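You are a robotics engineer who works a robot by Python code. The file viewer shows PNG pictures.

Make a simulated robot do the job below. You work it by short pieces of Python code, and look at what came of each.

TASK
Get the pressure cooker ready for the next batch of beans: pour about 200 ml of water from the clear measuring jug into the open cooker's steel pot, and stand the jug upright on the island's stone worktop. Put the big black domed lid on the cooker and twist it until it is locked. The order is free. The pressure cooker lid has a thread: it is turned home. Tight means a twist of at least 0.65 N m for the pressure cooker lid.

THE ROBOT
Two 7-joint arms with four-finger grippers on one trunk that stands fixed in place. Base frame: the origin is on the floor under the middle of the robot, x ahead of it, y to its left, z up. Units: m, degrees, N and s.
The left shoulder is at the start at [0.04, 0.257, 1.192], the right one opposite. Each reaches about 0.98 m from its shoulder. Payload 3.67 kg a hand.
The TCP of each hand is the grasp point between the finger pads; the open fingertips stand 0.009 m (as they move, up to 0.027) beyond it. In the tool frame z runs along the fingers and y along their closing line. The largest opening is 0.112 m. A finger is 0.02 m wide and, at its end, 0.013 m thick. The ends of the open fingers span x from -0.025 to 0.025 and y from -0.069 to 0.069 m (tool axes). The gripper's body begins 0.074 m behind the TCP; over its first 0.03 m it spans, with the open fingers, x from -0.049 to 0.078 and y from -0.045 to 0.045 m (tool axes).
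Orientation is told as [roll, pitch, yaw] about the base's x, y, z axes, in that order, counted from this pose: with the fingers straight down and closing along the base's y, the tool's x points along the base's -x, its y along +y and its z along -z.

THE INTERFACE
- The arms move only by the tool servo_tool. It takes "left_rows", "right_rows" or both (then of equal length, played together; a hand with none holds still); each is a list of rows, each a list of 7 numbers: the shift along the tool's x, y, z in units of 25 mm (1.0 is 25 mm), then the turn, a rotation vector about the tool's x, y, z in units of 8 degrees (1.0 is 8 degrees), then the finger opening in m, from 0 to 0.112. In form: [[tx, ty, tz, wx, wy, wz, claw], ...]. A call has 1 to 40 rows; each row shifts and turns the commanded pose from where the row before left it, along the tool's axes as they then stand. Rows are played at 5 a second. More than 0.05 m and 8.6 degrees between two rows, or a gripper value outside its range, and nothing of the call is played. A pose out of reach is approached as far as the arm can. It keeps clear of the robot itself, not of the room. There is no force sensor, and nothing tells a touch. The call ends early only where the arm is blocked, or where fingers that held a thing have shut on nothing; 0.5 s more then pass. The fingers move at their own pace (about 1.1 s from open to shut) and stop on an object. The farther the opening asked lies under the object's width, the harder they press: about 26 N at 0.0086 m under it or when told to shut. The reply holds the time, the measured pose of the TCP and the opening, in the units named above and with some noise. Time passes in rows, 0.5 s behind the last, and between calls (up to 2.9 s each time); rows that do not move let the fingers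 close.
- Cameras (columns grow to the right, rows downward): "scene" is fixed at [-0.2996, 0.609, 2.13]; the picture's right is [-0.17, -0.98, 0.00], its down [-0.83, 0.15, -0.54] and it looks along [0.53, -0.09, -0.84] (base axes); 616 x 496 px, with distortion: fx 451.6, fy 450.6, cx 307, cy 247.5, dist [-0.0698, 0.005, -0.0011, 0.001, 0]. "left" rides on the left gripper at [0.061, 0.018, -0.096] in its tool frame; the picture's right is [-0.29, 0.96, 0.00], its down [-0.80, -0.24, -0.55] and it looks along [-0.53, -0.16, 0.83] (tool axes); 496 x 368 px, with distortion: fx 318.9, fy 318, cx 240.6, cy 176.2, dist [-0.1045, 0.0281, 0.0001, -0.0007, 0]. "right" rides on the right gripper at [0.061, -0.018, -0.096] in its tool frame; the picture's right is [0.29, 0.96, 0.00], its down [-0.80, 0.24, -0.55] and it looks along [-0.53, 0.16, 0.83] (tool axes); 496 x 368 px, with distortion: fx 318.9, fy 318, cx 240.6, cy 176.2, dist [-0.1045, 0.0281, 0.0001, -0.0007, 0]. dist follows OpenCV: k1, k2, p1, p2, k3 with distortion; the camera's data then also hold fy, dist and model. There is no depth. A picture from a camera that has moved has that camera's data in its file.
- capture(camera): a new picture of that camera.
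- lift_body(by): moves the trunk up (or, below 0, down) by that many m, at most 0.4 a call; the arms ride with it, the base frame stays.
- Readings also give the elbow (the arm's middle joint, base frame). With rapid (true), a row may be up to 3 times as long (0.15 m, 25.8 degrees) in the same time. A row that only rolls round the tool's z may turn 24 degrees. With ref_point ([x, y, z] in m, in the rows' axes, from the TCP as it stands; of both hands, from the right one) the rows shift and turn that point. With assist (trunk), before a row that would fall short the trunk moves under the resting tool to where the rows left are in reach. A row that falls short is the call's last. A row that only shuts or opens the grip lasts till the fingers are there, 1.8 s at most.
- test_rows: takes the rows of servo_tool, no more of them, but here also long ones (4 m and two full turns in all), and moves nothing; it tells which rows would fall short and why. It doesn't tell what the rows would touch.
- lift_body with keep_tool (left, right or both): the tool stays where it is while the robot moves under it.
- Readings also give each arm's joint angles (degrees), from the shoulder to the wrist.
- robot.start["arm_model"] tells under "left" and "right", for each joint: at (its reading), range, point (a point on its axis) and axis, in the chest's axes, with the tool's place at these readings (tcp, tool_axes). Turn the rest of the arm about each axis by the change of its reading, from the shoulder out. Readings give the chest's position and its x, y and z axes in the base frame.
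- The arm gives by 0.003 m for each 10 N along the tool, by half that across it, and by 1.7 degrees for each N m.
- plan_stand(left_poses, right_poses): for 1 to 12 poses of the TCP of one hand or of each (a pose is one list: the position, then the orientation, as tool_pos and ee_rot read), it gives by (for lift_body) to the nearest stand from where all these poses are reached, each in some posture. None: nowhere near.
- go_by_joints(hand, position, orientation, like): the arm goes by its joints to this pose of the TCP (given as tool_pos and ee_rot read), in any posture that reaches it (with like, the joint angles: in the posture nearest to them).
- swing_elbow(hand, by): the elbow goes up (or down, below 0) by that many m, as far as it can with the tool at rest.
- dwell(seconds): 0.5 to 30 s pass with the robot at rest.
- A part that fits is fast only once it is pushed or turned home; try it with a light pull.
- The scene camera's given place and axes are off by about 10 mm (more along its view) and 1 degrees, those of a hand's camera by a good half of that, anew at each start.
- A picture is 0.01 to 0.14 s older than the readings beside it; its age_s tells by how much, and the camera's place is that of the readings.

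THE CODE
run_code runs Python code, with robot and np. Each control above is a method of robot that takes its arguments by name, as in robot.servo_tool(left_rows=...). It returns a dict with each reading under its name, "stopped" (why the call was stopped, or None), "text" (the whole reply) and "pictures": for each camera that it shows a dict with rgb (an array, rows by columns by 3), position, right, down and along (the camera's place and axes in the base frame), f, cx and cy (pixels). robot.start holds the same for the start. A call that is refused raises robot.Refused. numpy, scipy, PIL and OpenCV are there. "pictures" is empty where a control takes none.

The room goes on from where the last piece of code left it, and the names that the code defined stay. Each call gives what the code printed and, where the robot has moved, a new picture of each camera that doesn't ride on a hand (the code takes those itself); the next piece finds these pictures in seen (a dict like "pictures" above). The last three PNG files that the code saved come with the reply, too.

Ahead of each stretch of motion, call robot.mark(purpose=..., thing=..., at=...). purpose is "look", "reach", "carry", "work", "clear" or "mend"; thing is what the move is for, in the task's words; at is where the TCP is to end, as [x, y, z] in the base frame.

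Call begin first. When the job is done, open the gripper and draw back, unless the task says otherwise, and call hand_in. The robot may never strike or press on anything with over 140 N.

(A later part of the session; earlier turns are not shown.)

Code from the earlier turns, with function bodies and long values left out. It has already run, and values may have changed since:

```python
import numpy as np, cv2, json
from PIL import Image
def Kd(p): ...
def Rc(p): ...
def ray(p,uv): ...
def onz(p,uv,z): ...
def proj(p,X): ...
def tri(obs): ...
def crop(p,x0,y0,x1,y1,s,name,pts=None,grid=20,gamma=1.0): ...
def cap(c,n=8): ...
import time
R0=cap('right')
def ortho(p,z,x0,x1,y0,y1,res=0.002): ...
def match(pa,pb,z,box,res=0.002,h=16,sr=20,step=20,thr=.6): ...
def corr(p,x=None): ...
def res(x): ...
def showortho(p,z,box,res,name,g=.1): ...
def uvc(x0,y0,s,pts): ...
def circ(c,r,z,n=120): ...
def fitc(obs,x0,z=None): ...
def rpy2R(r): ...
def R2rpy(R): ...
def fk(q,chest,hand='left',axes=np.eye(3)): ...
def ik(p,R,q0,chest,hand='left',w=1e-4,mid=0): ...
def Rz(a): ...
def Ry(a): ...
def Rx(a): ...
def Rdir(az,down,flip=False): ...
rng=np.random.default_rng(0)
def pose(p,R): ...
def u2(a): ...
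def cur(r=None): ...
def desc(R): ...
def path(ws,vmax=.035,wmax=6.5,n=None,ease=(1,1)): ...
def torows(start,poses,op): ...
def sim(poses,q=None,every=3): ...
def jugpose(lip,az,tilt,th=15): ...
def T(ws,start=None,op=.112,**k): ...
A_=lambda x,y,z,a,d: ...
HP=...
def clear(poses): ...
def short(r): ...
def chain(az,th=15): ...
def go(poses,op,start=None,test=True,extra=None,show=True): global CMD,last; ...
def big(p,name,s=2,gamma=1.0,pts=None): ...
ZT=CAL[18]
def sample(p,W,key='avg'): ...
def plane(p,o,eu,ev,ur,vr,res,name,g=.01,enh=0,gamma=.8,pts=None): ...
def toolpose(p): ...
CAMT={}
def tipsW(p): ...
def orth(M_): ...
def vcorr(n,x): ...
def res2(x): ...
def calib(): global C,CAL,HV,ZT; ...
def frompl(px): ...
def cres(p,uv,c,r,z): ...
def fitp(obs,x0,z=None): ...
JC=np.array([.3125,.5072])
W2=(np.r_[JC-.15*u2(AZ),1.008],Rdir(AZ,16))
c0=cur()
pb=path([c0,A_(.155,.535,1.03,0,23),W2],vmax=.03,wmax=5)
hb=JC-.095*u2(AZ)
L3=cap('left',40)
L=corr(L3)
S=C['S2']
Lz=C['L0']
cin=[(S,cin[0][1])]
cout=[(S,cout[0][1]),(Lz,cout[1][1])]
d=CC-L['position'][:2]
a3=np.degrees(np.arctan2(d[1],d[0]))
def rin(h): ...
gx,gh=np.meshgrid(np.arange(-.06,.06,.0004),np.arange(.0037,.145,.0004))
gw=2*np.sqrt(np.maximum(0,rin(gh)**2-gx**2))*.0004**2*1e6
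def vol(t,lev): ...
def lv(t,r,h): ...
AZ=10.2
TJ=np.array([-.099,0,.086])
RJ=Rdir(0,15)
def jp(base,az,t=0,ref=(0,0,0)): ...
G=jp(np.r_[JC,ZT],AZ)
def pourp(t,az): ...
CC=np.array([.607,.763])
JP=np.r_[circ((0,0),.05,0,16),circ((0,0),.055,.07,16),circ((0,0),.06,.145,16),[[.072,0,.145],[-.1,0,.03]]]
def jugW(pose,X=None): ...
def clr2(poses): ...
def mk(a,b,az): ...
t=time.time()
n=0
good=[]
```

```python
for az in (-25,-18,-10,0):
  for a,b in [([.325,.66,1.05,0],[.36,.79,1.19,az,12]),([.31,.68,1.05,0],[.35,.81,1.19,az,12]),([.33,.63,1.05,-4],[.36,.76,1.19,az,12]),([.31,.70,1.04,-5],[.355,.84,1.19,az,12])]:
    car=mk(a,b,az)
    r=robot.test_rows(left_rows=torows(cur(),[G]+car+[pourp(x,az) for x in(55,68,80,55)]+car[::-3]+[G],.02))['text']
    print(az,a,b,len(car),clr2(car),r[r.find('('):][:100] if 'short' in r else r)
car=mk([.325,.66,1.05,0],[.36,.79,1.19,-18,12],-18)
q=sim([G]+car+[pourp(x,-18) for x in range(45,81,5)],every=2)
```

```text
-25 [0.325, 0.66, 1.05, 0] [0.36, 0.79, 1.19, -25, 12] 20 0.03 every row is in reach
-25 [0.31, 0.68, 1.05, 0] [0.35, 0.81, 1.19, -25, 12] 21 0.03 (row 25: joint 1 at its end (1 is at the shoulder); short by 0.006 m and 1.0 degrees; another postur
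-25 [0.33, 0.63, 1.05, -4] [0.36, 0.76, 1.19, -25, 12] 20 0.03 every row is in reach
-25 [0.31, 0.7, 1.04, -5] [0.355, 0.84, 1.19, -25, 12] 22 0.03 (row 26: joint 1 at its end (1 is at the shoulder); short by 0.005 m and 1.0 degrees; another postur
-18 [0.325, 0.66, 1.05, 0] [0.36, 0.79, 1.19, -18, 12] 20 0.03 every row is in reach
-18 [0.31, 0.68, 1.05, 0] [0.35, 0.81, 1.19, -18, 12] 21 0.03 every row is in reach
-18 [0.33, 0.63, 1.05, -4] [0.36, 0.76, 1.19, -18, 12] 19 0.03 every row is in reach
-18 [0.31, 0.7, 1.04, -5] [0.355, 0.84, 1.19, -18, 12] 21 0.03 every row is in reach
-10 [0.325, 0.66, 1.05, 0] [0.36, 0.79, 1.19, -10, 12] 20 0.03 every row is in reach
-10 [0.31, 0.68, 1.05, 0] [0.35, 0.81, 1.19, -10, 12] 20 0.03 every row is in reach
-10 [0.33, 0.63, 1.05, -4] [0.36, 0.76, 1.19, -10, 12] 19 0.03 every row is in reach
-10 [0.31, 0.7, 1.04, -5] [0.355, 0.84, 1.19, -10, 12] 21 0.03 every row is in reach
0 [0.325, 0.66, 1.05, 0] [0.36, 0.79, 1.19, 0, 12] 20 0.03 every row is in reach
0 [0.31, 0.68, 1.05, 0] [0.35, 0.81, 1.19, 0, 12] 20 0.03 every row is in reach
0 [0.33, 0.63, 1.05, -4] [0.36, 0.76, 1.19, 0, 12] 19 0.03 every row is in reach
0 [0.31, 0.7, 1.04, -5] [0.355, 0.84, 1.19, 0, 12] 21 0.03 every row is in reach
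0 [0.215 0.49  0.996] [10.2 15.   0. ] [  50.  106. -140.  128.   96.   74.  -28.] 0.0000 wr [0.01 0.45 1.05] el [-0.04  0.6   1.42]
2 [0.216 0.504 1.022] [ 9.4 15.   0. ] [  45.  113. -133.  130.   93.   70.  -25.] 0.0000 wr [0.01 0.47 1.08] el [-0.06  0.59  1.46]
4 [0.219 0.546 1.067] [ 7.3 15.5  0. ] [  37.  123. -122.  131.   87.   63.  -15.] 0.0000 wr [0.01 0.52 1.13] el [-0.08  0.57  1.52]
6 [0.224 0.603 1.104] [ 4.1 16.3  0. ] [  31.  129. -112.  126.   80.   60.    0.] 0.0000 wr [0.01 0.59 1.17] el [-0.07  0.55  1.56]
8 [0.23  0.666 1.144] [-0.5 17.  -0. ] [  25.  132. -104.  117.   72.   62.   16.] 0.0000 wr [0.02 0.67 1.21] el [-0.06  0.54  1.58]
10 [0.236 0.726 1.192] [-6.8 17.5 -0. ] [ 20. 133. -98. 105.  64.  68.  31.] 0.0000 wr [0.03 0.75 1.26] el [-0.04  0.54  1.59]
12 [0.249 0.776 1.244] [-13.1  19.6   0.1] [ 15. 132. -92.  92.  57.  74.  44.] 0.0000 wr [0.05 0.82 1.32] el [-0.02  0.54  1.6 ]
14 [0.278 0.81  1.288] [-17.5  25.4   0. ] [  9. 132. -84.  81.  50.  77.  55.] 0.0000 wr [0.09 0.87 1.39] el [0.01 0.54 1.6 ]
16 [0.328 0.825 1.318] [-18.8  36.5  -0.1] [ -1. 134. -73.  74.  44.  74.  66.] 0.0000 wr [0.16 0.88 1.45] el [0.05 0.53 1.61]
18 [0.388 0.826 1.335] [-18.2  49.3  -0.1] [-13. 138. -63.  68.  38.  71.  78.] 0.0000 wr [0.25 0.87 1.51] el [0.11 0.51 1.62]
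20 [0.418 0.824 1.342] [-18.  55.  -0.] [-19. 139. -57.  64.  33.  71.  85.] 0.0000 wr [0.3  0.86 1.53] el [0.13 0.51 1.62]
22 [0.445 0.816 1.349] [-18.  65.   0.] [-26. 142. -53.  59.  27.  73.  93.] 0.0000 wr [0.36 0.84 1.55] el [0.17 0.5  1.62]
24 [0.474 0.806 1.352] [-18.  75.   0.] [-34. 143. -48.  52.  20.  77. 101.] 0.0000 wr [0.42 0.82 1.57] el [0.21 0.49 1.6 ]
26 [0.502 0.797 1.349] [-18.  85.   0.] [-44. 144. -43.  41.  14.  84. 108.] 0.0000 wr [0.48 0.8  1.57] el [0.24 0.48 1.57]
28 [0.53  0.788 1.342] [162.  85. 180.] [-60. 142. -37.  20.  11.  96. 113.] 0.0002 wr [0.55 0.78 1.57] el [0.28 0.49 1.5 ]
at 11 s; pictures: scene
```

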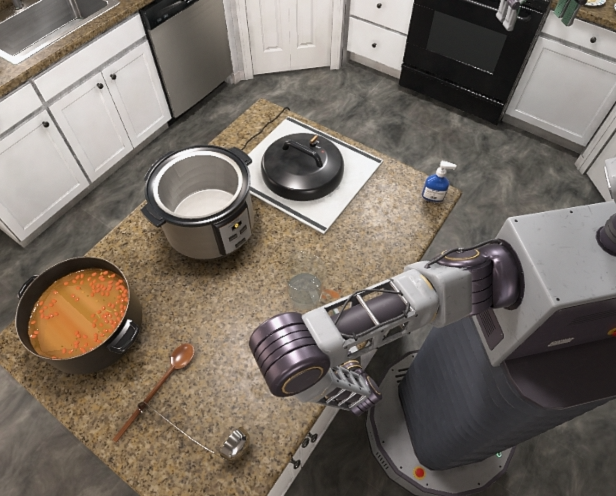

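```python
robot.mark(purpose='reach',thing='clear measuring jug',at=[float(v) for v in G[0]])
c0=toolpose(L3)
ps=path([c0,G],n=5)
go(ps,[.065,.06,.055,.05,.045],start=c0,extra=[[0,0,0,0,0,0,.045]])
p_,R_=cur();e=R_.T@(G[0]-p_);print('tool err',e)
if abs(e[1])<.003 and abs(e[2])<.005:
    go([cur()],0.0,test=False)
L4=cap('left',24);S4=cap('scene',4);big(L4,'a.png')
```

```text
t 12.9 stop None pos [0.2154 0.4901 0.9965] [10.2 15.1 -0.3] open 0.0441 err [0.0003 0.0004 0.0006] [-0.32  0.04  0.04] q [40.1, 104.1, -131.8, 128.2, 97.4, 78.0, -27.9] chest [0.0023, 0.0039, 1.3899]
tool err [ 0.0006 -0.0004 -0.0002]
t 13.6 stop None pos [0.2153 0.4901 0.9966] [ 9.8 15.   0. ] open 0.0212 err [-0.0001  0.      0.0001] [ 0.32 -0.04 -0.44] q [40.0, 104.2, -131.7, 128.1, 97.1, 77.9, -28.1] chest [0.0022, 0.0037, 1.3899]
at 14 s; pictures: scene, a.png
```

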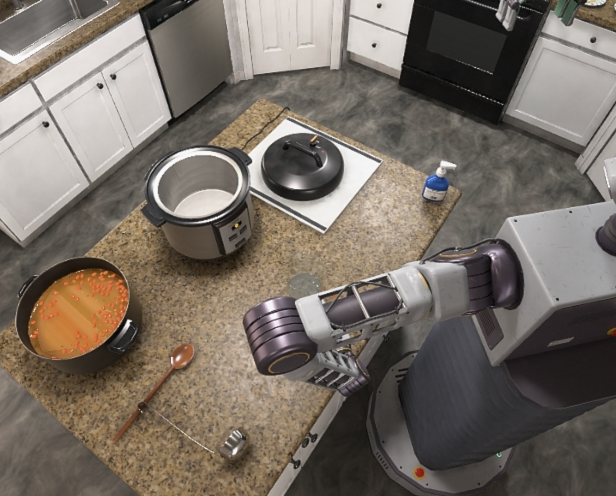

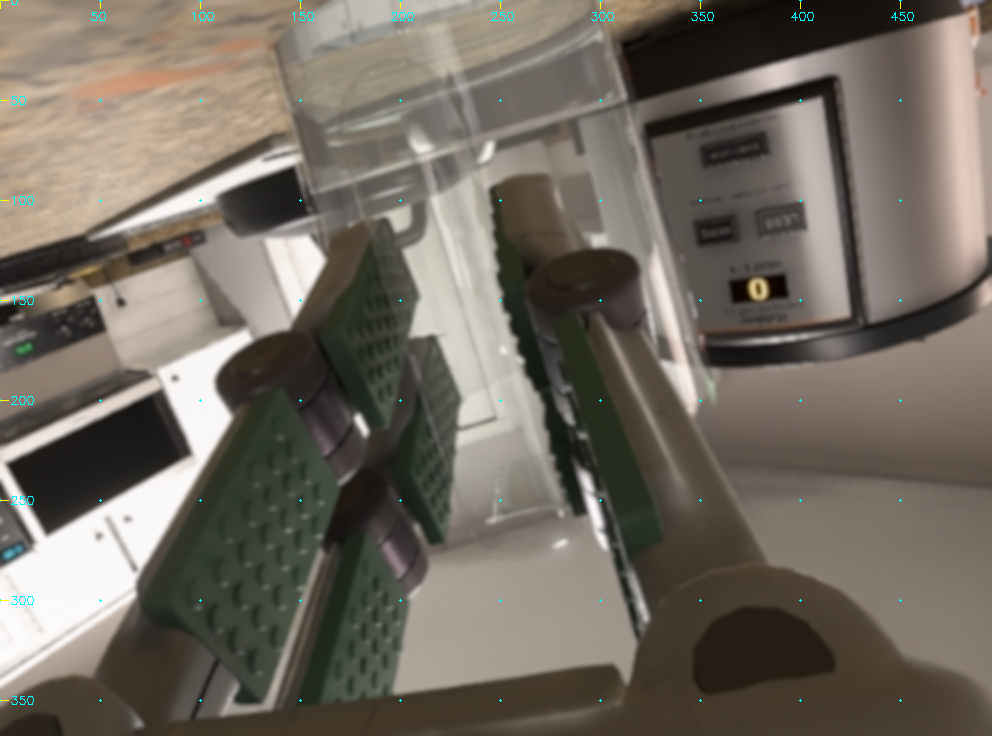

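```python
PAZ=-5
robot.mark(purpose='carry',thing='clear measuring jug',at=[float(v) for v in pourp(40,PAZ)[0]])
c0=toolpose(L4);print(c0[0],desc(c0[1]))
U=jp(np.r_[JC+[.002,.008],ZT+.035],AZ-.8)
go(path([c0,U],n=5),0.0,start=c0)
L5=cap('left',16);big(L5,'a.png')
def jugcam(p):
    # camera in the jug's nominal frame
    q=dict(corr(p));a,b=toolpose(p);Rj=b@RJ.T
    q['position']=Rj.T@(q['position']-a)+TJ;q['right'],q['down'],q['along']=(Rj.T@Rc(q)).T;return q
ims=[plane(jugcam(p),[0,0,0],[0,-1,0],[0,0,1],(-.075,.075),(0,.2),.00025,None,enh=2) for p in (L4,L5)]
Image.fromarray(np.hstack(ims)).save('b.png')
```

```text
[0.2164 0.4896 0.9963] [10.1 15.1 -0.1]
t 15.0 stop None pos [0.2157 0.4995 1.0294] [ 9.3 15.7  0.2] open 0.0212 err [-0.0011  0.0005 -0.0015] [ 0.07  0.72 -0.12] q [34.5, 111.8, -125.0, 132.6, 94.7, 73.4, -26.1] chest [0.0024, 0.0043, 1.3902]
at 15 s; pictures: scene, a.png, b.png
```

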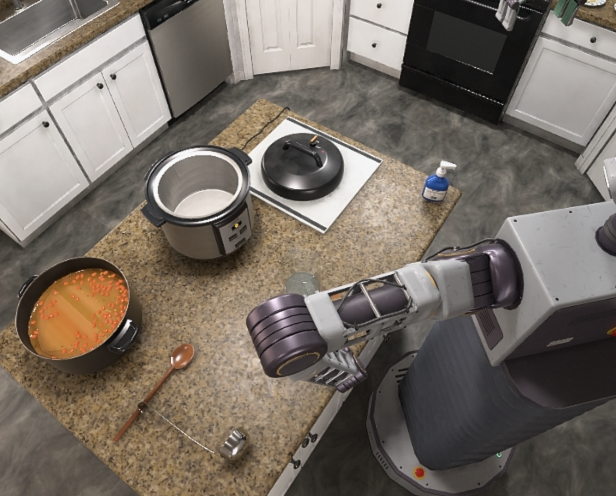

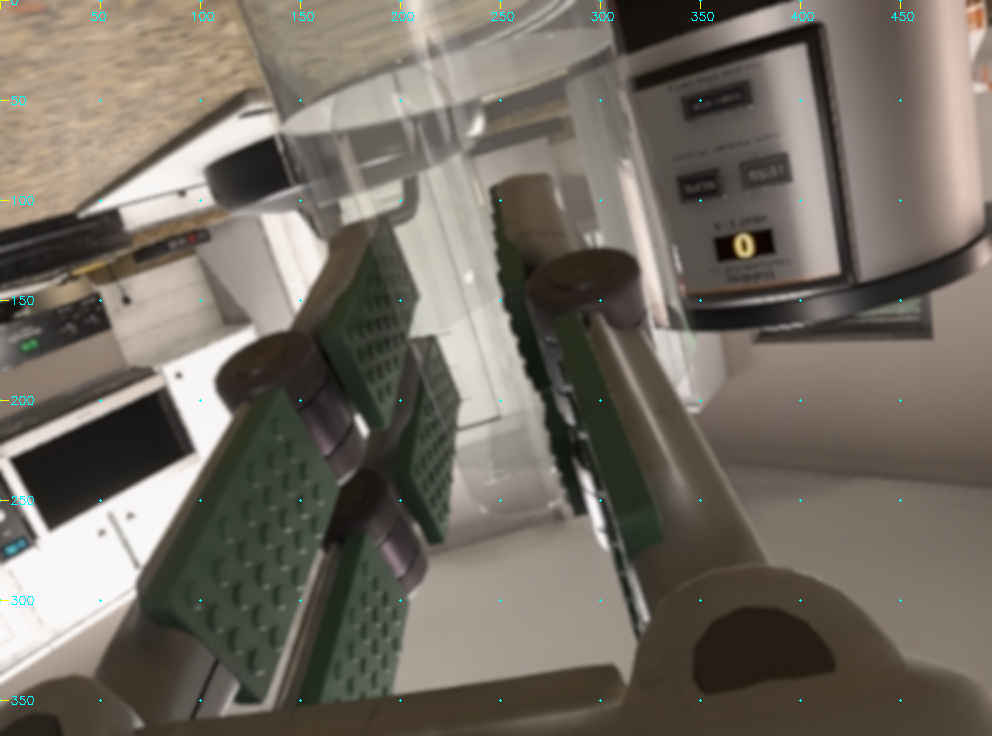

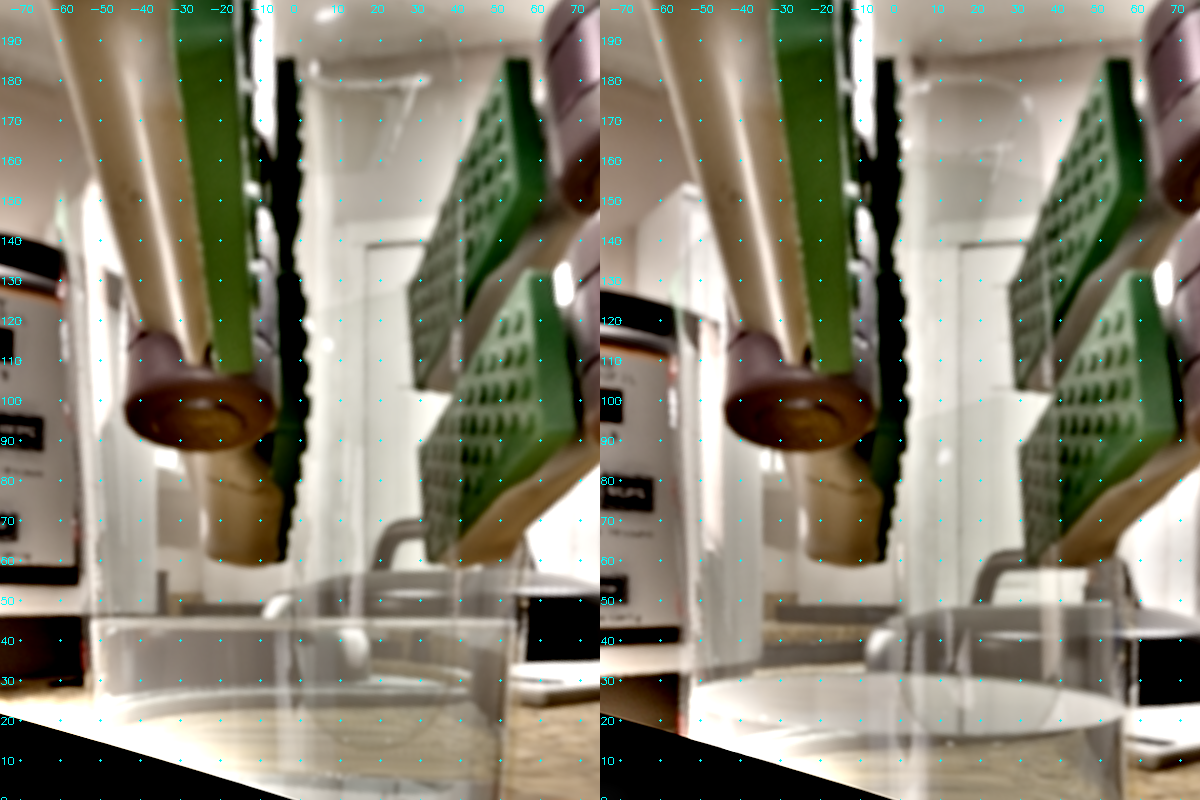

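```python
L6=cap('left',24);S6=cap('scene',6)
print(toolpose(L5)[0],desc(toolpose(L5)[1]),toolpose(L6)[0],desc(toolpose(L6)[1]),jugcam(L6)['position'])
PIV=np.array([-.096,0,.086])
def sag(X,d,t=(0,0,0)): return (X-PIV)@Ry(d).T+PIV+t
MOD=np.r_[circ((0,0),.059,.145,90),[[-.057,y,h] for y in np.linspace(-.011,.011,7) for h in (.127,.138)],[[-.096,.011*np.cos(a),.040-.011*np.sin(a)] for a in np.linspace(0,np.pi,12)],
   [[0,s*(rin(h)+.002),h] for s in(1,) for h in (.037,.052,.067,.0815,.0955,.1085,.1215)]]
ims=[plane(jugcam(p),[0,0,0],[0,-1,0],[0,0,1],(-.075,.075),(0,.21),.00025,None,enh=2,pts=sag(MOD,d)) for p,d in ((L4,0),(L6,12))]
Image.fromarray(np.hstack(ims)).save('b.png')
print(np.abs(L6['avg']-L5['avg']).mean())
for d in (11,12,13,14): print(d,jugW(toolpose(L6),sag(JP,d))[:,2].min()-ZT)
# camera housing corners of the right hand
a,b=toolpose(R0)
for px in [(785,595),(745,535),(735,650),(700,578),(660,685),(620,615)]:
    uv=uvc(455,0,8,px);v=b.T@ray(C['S0'],uv);o=b.T@(C['S0']['position']-a)
    out=[]
    for w in (-.013,.013):
        n=CAMT['right'][1][:,0];X=o+v*(((CAMT['right'][0]-o)@n+w)/(v@n));out.append((X.round(3),(CAMT['right'][1].T@(X-CAMT['right'][0])).round(3)))
    print(px,out)
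```

```text
[0.2152 0.4982 1.0317] [ 9.4 15.6  0. ] [0.2152 0.4982 1.0317] [ 9.4 15.6  0. ] [-0.2098  0.0222  0.0482]
0.4020373662610059
11 0.008115086353755574
12 0.005938496884561384
13 0.003797180411629464
14 0.0016917892007011215
(785, 595) [(array([ 0.073, -0.036, -0.118]), array([-0.013, -0.001, -0.028])), (array([ 0.095, -0.015, -0.136]), array([ 0.013, -0.004, -0.051]))]
(745, 535) [(array([ 0.056, -0.031, -0.124]), array([-0.013,  0.016, -0.023])), (array([ 0.079, -0.01 , -0.142]), array([ 0.013,  0.013, -0.047]))]
(735, 650) [(array([ 0.068, -0.034, -0.098]), array([-0.013, -0.008, -0.008])), (array([ 0.09 , -0.014, -0.117]), array([ 0.013, -0.01 , -0.032]))]
(700, 578) [(array([ 0.051, -0.029, -0.108]), array([-0.013,  0.012, -0.006])), (array([ 0.073, -0.009, -0.126]), array([ 0.013,  0.009, -0.03 ]))]
(660, 685) [(array([ 0.053, -0.03 , -0.077]), array([-0.013, -0.007,  0.018])), (array([ 0.076, -0.009, -0.097]), array([ 0.013, -0.009, -0.007]))]
(620, 615) [(array([ 0.035, -0.024, -0.086]), array([-0.013,  0.014,  0.021])), (array([ 0.058, -0.004, -0.105]), array([ 0.013,  0.011, -0.003]))]
at 15 s; pictures: b.png
```

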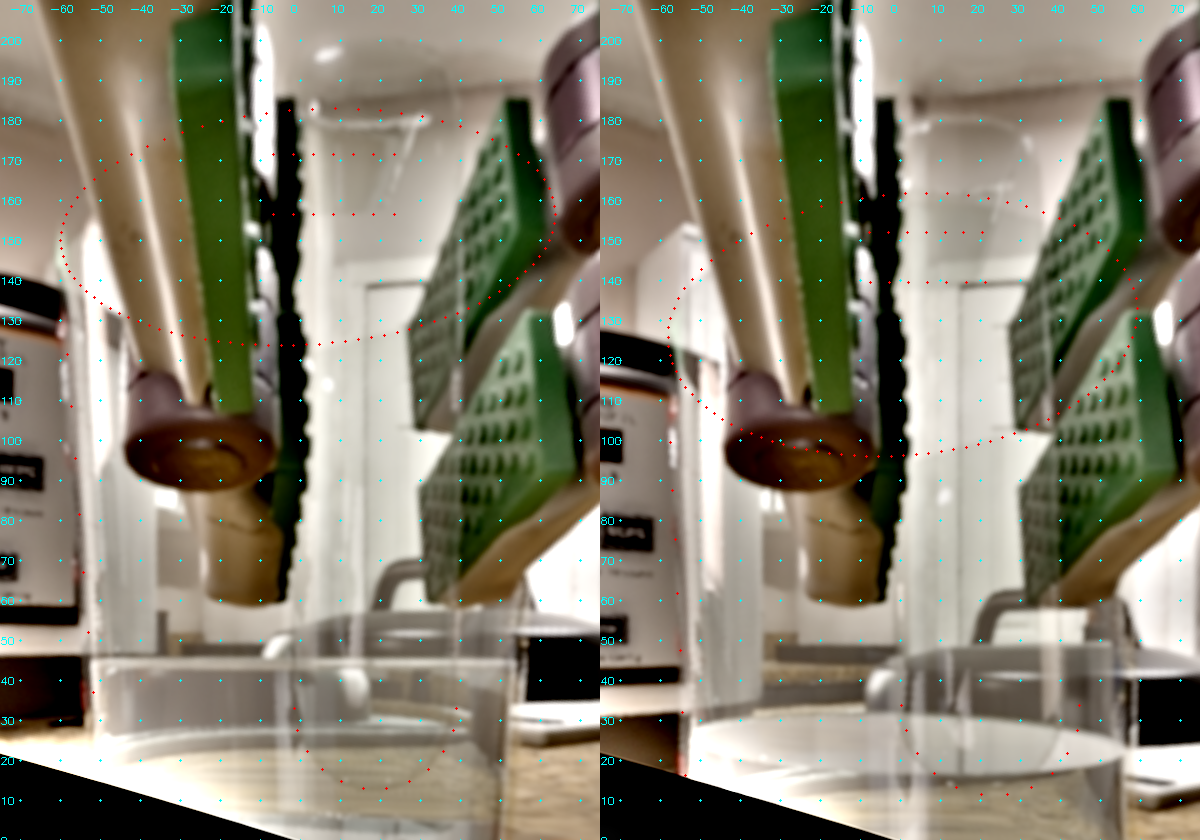

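```python
TJ0=np.array([-.099,0,.086]);RJ0=Rdir(0,15)
def setsag(d):
    global TJ,RJ,SAG
    SAG=d;TJ=Ry(-d)@(TJ0-PIV)+PIV;RJ=Ry(-d)@RJ0
def jugcam0(p):
    q=dict(corr(p));a,b=toolpose(p);Rj=b@RJ0.T
    q['position']=Rj.T@(q['position']-a)+TJ0;q['right'],q['down'],q['along']=(Rj.T@Rc(q)).T;return q
setsag(12)
c0=toolpose(L6)
E=jp(np.r_[CC-.165*u2(PAZ),1.20],PAZ,36,(.05,0,0))
car=path([c0,jp([.297,.535,.98],8,18),jp([.31,.65,1.09],1,22),jp([.345,.755,1.205],PAZ,26),E],vmax=.024,wmax=4)
po=[pourp(x,PAZ) for x in(48,55,62,68,74,79)]
print(len(car),clr2(car),min(jugW(p)[:,2].min() for p in car)-ZT,robot.test_rows(left_rows=torows(c0,car+po,0.))['text'])
setsag(24);print('if more sag',clr2(car));setsag(12)
for p in car[::2]: print(p[0],desc(p[1]))
```

```text
23 0.046 0.01111244253110899 left hand would fall short: row 13, 14, 15, 16, 17, 18, 19 (row 13: joint 2 at its end (1 is at the shoulder); short by 0.018 m and 1.0 degrees; another posture of the arm reaches the last pose; with assist the robot looks for a place from which the rows are in reach)
if more sag 0.037
[0.2168 0.5007 1.0381] [ 9.3 16.2  0. ]
[0.2246 0.5137 1.0695] [ 8.6 19.   0. ]
[0.2339 0.5377 1.1088] [ 7.4 22.3 -0. ]
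[0.241  0.5699 1.1419] [ 5.6 24.2 -0. ]
[0.2463 0.6074 1.1725] [ 3.4 24.9 -0. ]
[0.2501 0.6469 1.2045] [ 1.1 25.  -0. ]
[0.2537 0.6852 1.2406] [-1.2 24.9  0. ]
[0.2615 0.7197 1.2777] [-3.2 25.3  0. ]
[0.2789 0.7479 1.3108] [-4.6 27.1  0. ]
[0.3107 0.7675 1.3353] [-5.1 31.2 -0. ]
[0.3519 0.7791 1.3506] [-5.  36.6 -0. ]
[0.3726 0.7835 1.3566] [-5. 39. -0.]
at 15 s; pictures: scene
```

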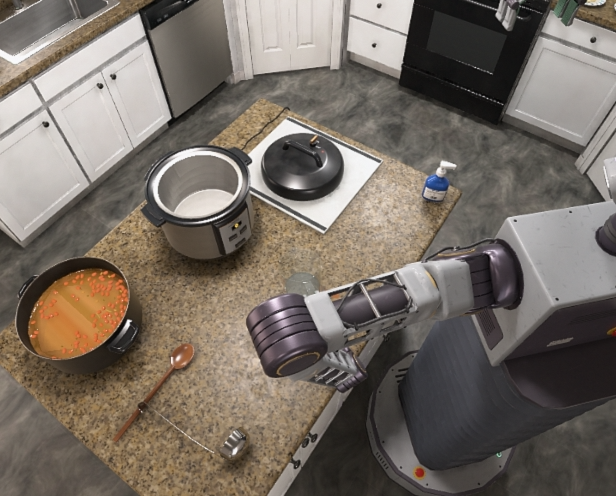

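```python
opts=[]
for paz in (-5,-12):
  for a,b,c in [([.297,.55,.975],[.305,.68,1.07],[.345,.785,1.195]),([.297,.555,.97],[.305,.70,1.06],[.345,.81,1.195]),([.297,.56,.97],[.30,.72,1.06],[.34,.83,1.195])]:
    E=jp(np.r_[CC-.16*u2(paz),1.195],paz,38,(.05,0,0))
    car=path([c0,jp(a,7,17),jp(b,(paz+7)/2-2,20),jp(c,paz,25),E],vmax=.024,wmax=4)
    po=[pourp(x,paz) for x in(48,55,62,68,74,79)]
    r=robot.test_rows(left_rows=torows(c0,car+po,0.))['text'];opts.append((paz,car))
    print(paz,len(car),clr2(car),round(min(jugW(p)[:,2].min() for p in car)-ZT,3),r[:150])
```

```text
-5 24 0.039 0.011 every row is in reach
-5 26 0.027 0.01 every row is in reach
-5 27 0.024 0.01 every row is in reach
-12 25 0.04 0.01 every row is in reach
-12 26 0.029 0.01 every row is in reach
-12 27 0.026 0.01 every row is in reach
at 15 s; pictures: scene
```

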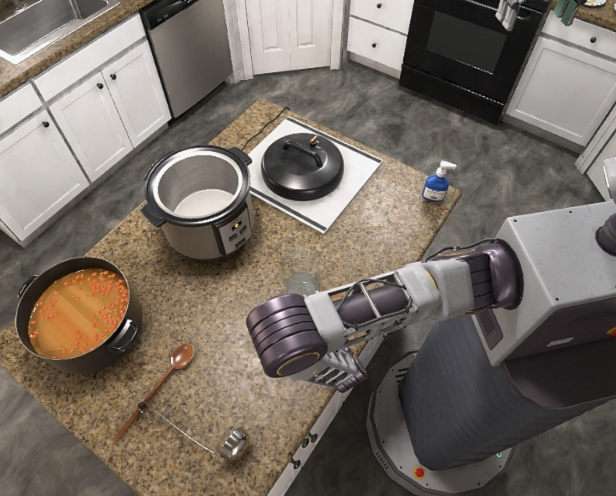

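```python
PAZ,car=opts[3]
robot.mark(purpose='carry',thing='clear measuring jug',at=[float(v) for v in car[-1][0]])
go(car,0.0,start=c0)
L7=cap('left',24);S7=cap('scene',6);big(L7,'a.png')
print(toolpose(L7)[0],desc(toolpose(L7)[1]))
ims=[plane(jugcam0(p),[0,0,0],[0,-1,0],[0,0,1],(-.075,.075),(0,.21),.00025,None,enh=2,pts=sag(MOD,d) if d else None) for p,d in ((L7,0),(L7,12))]
Image.fromarray(np.hstack(ims)).save('b.png')
JM=np.r_[circ((0,0),.0473,.0035,40),circ((0,0),.059,.145,40)]
crop(S7,130,140,260,270,7,'c.png',pts=proj(corr(S7),jugW(toolpose(L7),JM)));
```

```text
t 20.5 stop None pos [0.3865 0.8102 1.3559] [-11.9  40.4   0.2] open 0.0212 err [-0.0006  0.0005  0.0019] [ 0.   -0.61 -0.05] q [-4.3, 142.1, -66.5, 79.6, 44.4, 64.9, 75.7] chest [0.004, 0.0054, 1.3919]
[0.3869 0.8092 1.3558] [-11.9  40.4   0.1]
at 20 s; pictures: scene, a.png, b.png, c.png
```

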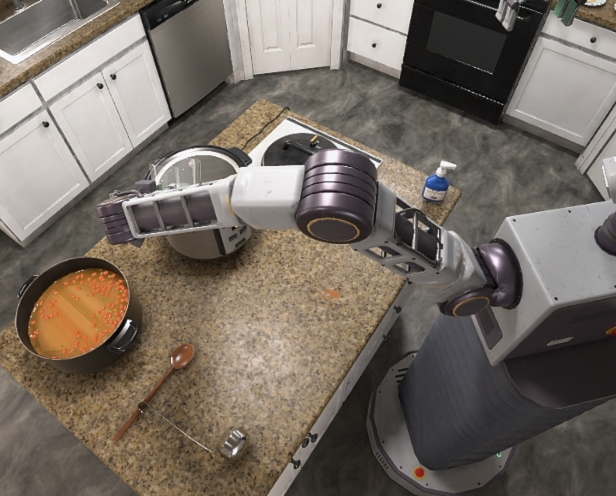

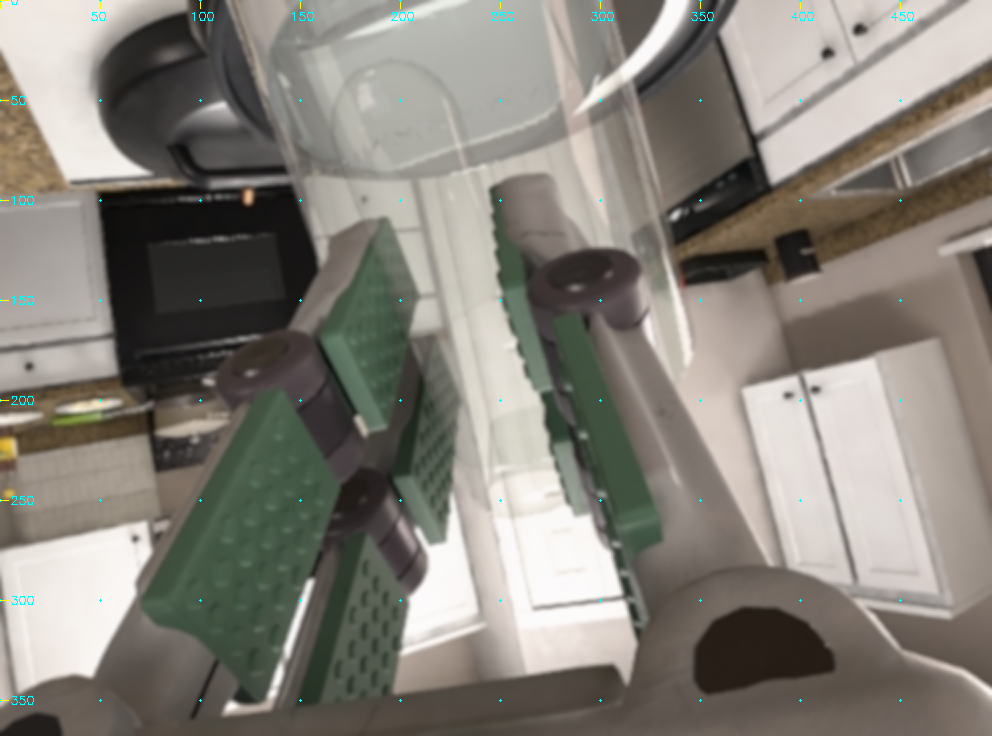

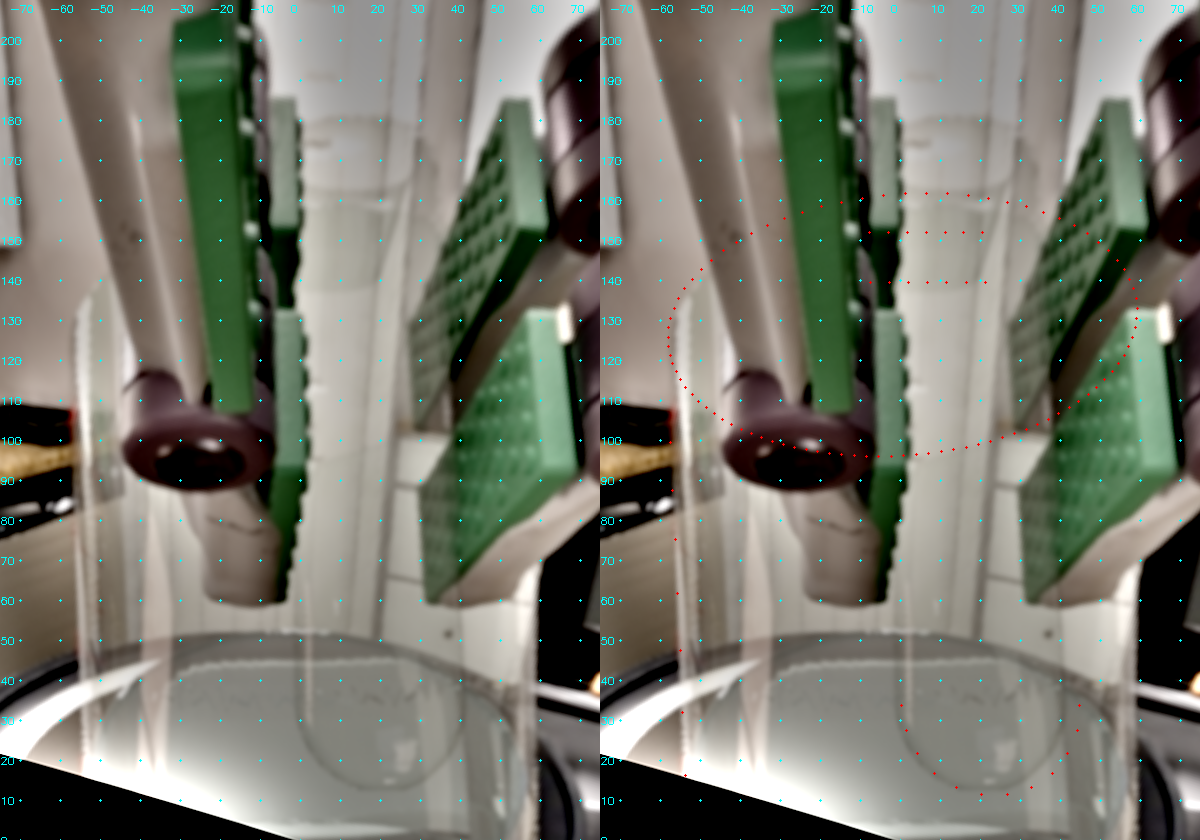

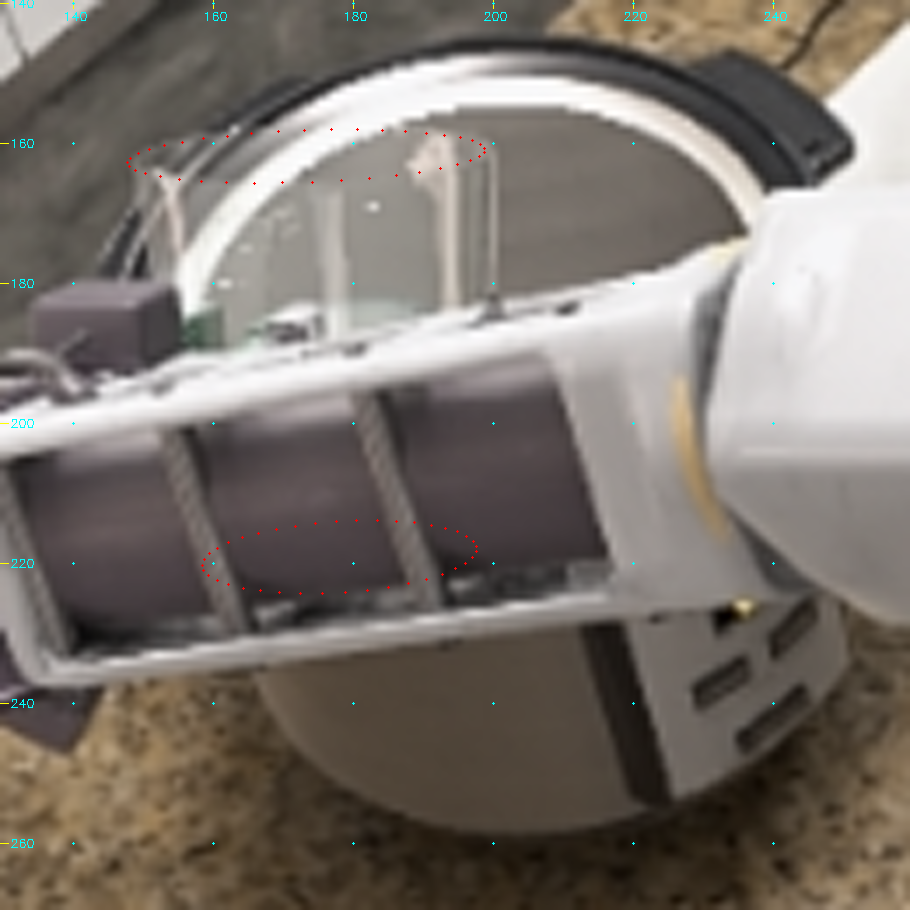

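```python
from scipy.optimize import brentq
def tilt(p): 
    Rj=toolpose(p)[1]@RJ.T;return np.degrees(np.arccos(Rj[2,2]))
def wline(t,Vml):
    lev=brentq(lambda l:vol(t,l)-Vml,-.06,.15);tr=np.radians(t);a=np.linspace(0,2*np.pi,120)
    r0=rin(0);h=(lev+r0*np.cos(a)*np.sin(tr))/(np.cos(tr)-.0765*np.cos(a)*np.sin(tr))
    X=np.c_[rin(h)*np.cos(a),rin(h)*np.sin(a),h][(h>.0035)&(h<.146)]
    xb=(.0035*np.cos(tr)-lev)/max(1e-6,np.sin(tr))
    if abs(xb)<.0473:
        w=np.sqrt(.0473**2-xb**2);X=np.r_[X,[[xb,y,.0035] for y in np.linspace(-w,w,25)]]
    return X
def sg2(X): return (sag(X,SAG)-PIV)@Rz(-1.2).T+PIV
print(tilt(L7))
def wview(p,Vs,name,vr=(-.02,.11)):
    ims=[plane(jugcam0(p),[0,0,0],[0,-1,0],[0,0,1],(-.065,.07),vr,.0002,None,enh=2.5,pts=x) for x in (None,sg2(np.concatenate([wline(tilt(p),v) for v in Vs])))]
    Image.fromarray(np.hstack(ims)).save(name)
wview(L7,[308,268],'a.png')
```

```text
37.3561895988424
at 20 s; pictures: a.png
```

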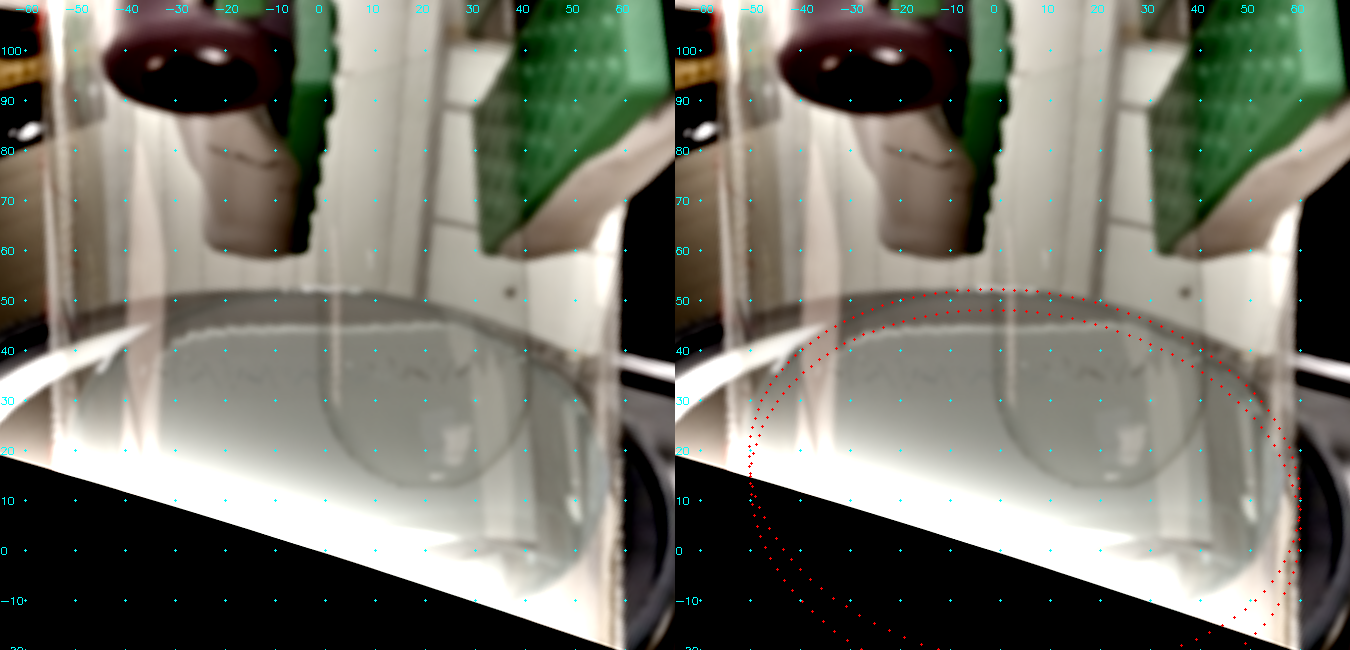

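```python
def sg2(X): return (sag(X,SAG)-PIV)@Rz(-.4).T+PIV
robot.mark(purpose='work',thing='pour water from the clear measuring jug into the cooker pot',at=[float(v) for v in pourp(72,PAZ)[0]])
c0=toolpose(L7)
ps=path([c0,pourp(54,PAZ)],n=7,ease=(1,0))+[pourp(t,PAZ) for t in (56.3,58.2,60,61.5,63,64.3,65.5,66.4,67)]+[pourp(67,PAZ)]*4
go(ps,0.0,start=c0)
L8=cap('left',16);S8=cap('scene',4);big(L8,'a.png');print(tilt(L8))
wview(L8,[233,162,119],'b.png')
crop(S8,130,110,260,240,7,'c.png');
```

```text
t 25.4 stop None pos [0.4888 0.7862 1.3511] [-12.1  70.   -0. ] open 0.0212 err [-0.0012 -0.0017  0.0006] [ 0.   0.  -0.1] q [-19.3, 140.0, -38.6, 62.3, 2.9, 67.3, 114.0] chest [0.0057, 0.0037, 1.3919]
66.80075440436697
at 26 s; pictures: scene, a.png, b.png, c.png
```

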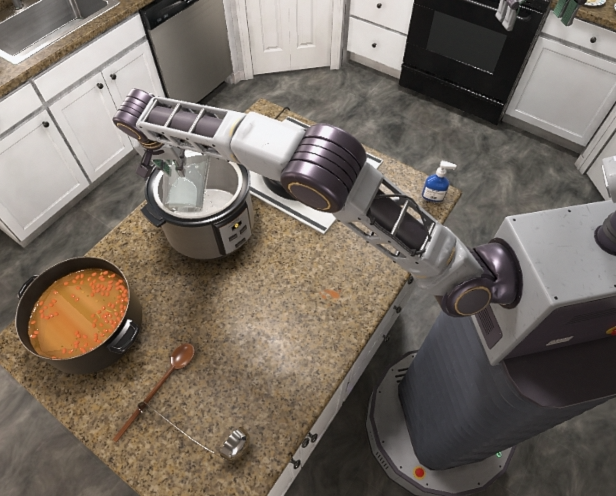

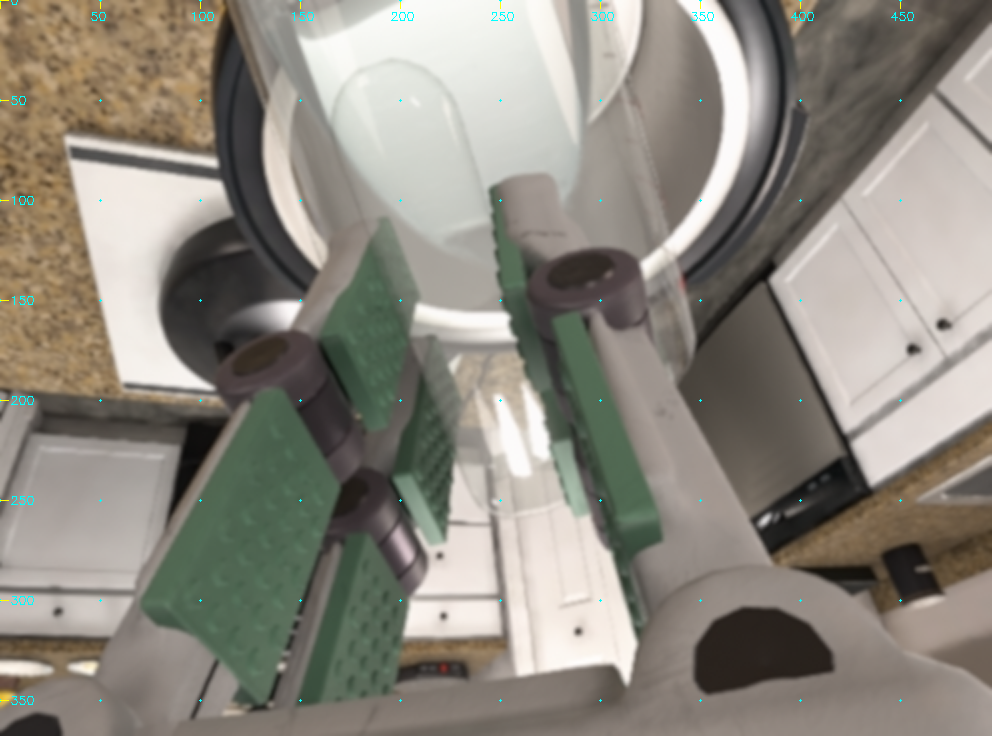

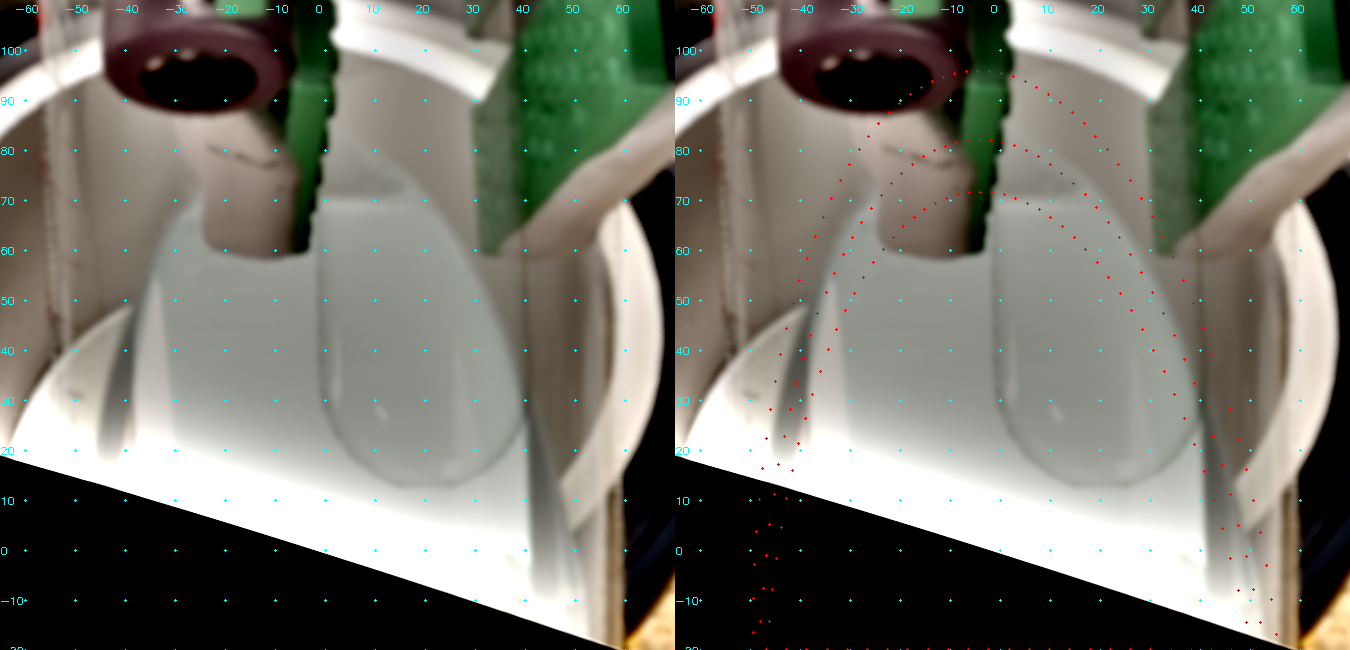

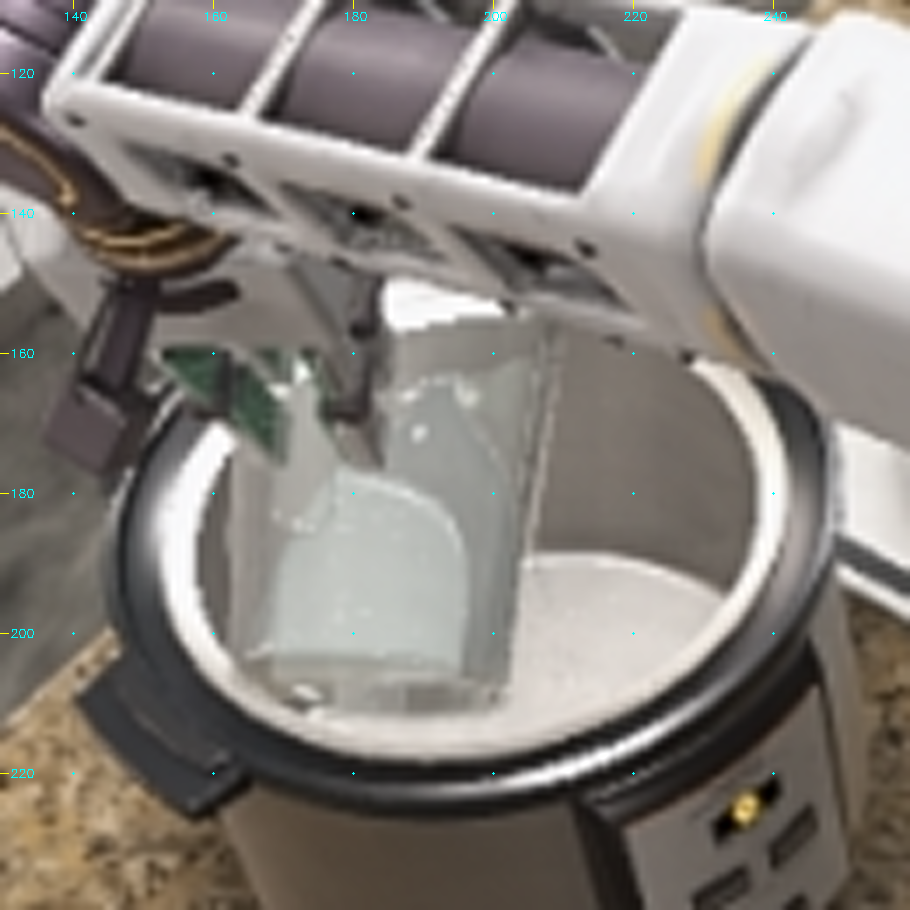

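```python
c0=toolpose(L8)
ps=[pourp(t,PAZ) for t in (67.6,68.8,70,71,71.5)]+[pourp(71.5,PAZ)]*4
go(ps,0.0,start=c0)
L9=cap('left',16);S9=cap('scene',4);big(L9,'a.png');print(tilt(L9))
wview(L9,[128,108,88],'b.png')
```

```text
t 31.5 stop None pos [0.5021 0.7841 1.3458] [-11.9  74.6   0.4] open 0.0212 err [-0.0009 -0.001  -0.0025] [ 0.12  0.08 -0.27] q [-22.4, 137.3, -31.1, 57.7, -6.7, 70.8, 120.0] chest [0.0058, 0.0037, 1.3923]
71.52681534680839
at 32 s; pictures: scene, a.png, b.png
```

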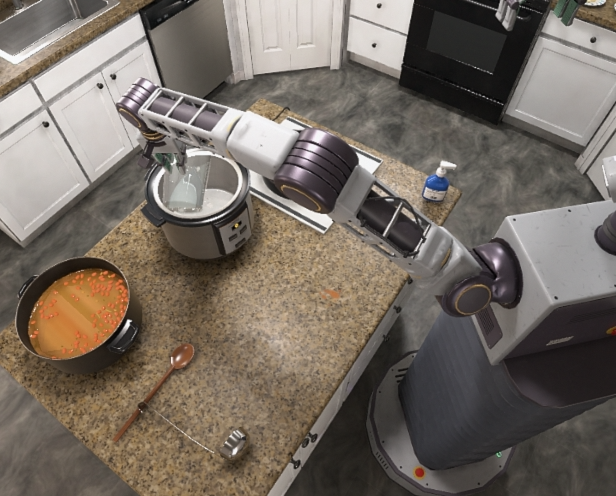

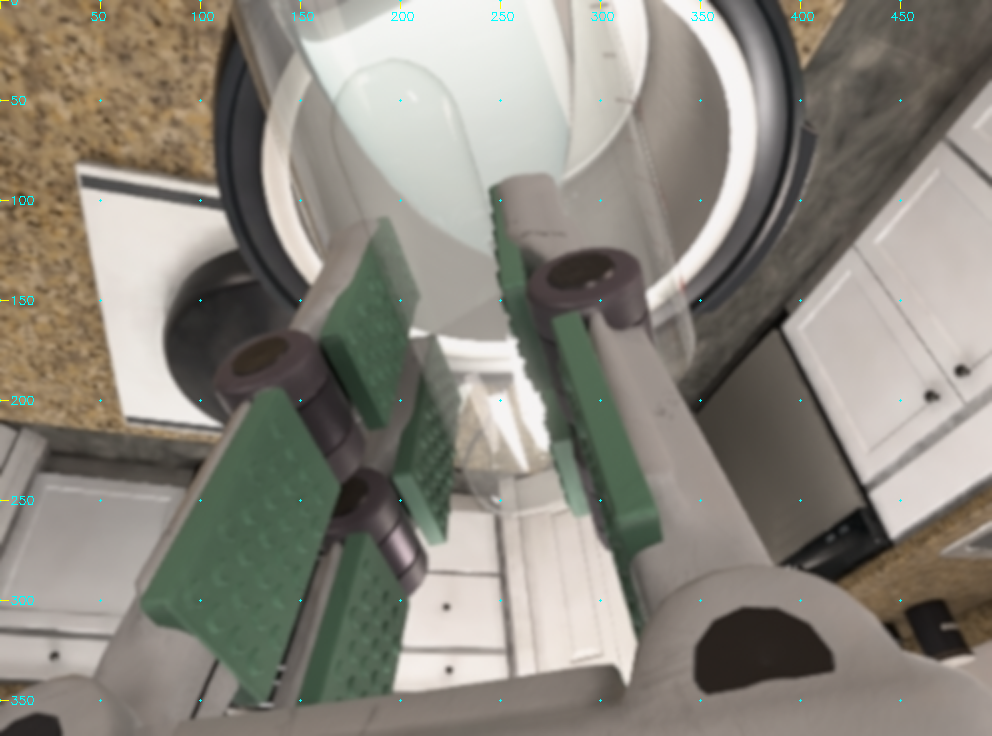

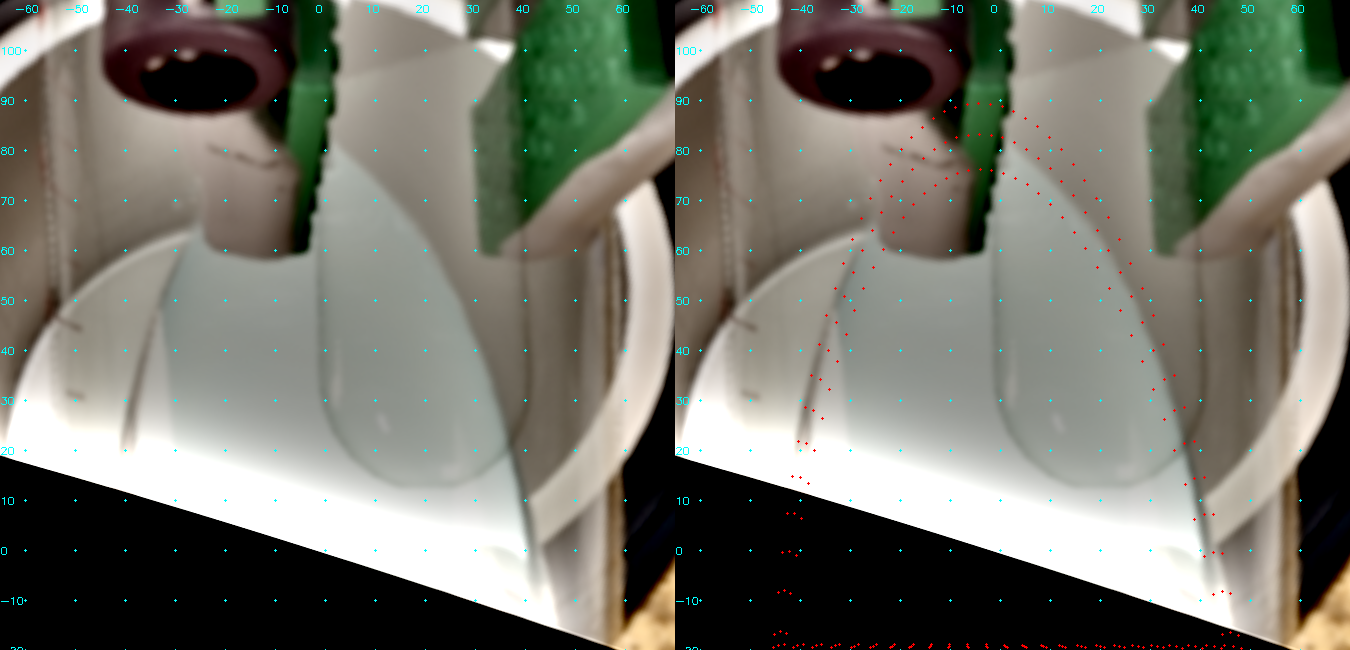

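```python
L10=cap('left',8);wview(L10,[128,108,88],'b.png');print(tilt(L10))
c0=toolpose(L10)
JD=np.array([.315,.545]);DAZ=6
def setp(t,dz=0): return jp(np.r_[JD+.049*u2(DAZ),ZT+dz],DAZ,t,(.049,0,0))
H=setp(7,.018)
back=path([c0,pourp(52,PAZ),jp(np.r_[CC-.165*u2(PAZ),1.19],PAZ,32,(.05,0,0)),jp([.345,.77,1.185],-9,14),jp([.315,.665,1.07],-2,8),jp([.315,.565,.975],DAZ-1,7),H],vmax=.03,wmax=6)
print(len(back),clr2(back),min(jugW(p)[:,2].min() for p in back)-ZT)
D=(setp(0,-.0005)[0],Rdir(DAZ,10))
print(robot.test_rows(left_rows=torows(c0,back+[D,(D[0]-np.r_[.06*u2(DAZ),-.015],Rdir(DAZ,14))],0.))['text'])
for p in back[::2]: print(p[0],desc(p[1]))
```

```text
71.5195627417014
25 0.028 0.017878130656594826
every row is in reach
[0.4979 0.7857 1.3483] [-12.1  72.8   0.1]
[0.4744 0.7901 1.3494] [-12.   64.2   0.1]
[0.4362 0.8003 1.3499] [-12.1  52.1  -0. ]
[0.3887 0.8125 1.346 ] [-12.2  40.   -0. ]
[0.334  0.8103 1.3307] [-11.4  28.4   0.1]
[0.2824 0.7899 1.3021] [-9.6 19.   0. ]
[0.249  0.7587 1.2628] [-7.5 13.5 -0.1]
[0.2339 0.7203 1.2182] [-5.2 11.5 -0.1]
[0.2293 0.6754 1.1745] [-2.5 11.  -0. ]
[0.2278 0.626  1.1365] [ 0.8 10.6  0. ]
[0.2274 0.5794 1.0984] [ 3.7 10.2  0. ]
[0.2277 0.5471 1.0542] [ 5.5 10.  -0. ]
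[0.2281 0.5359 1.0307] [ 6. 10. -0.]
at 36 s; pictures: scene, b.png
```

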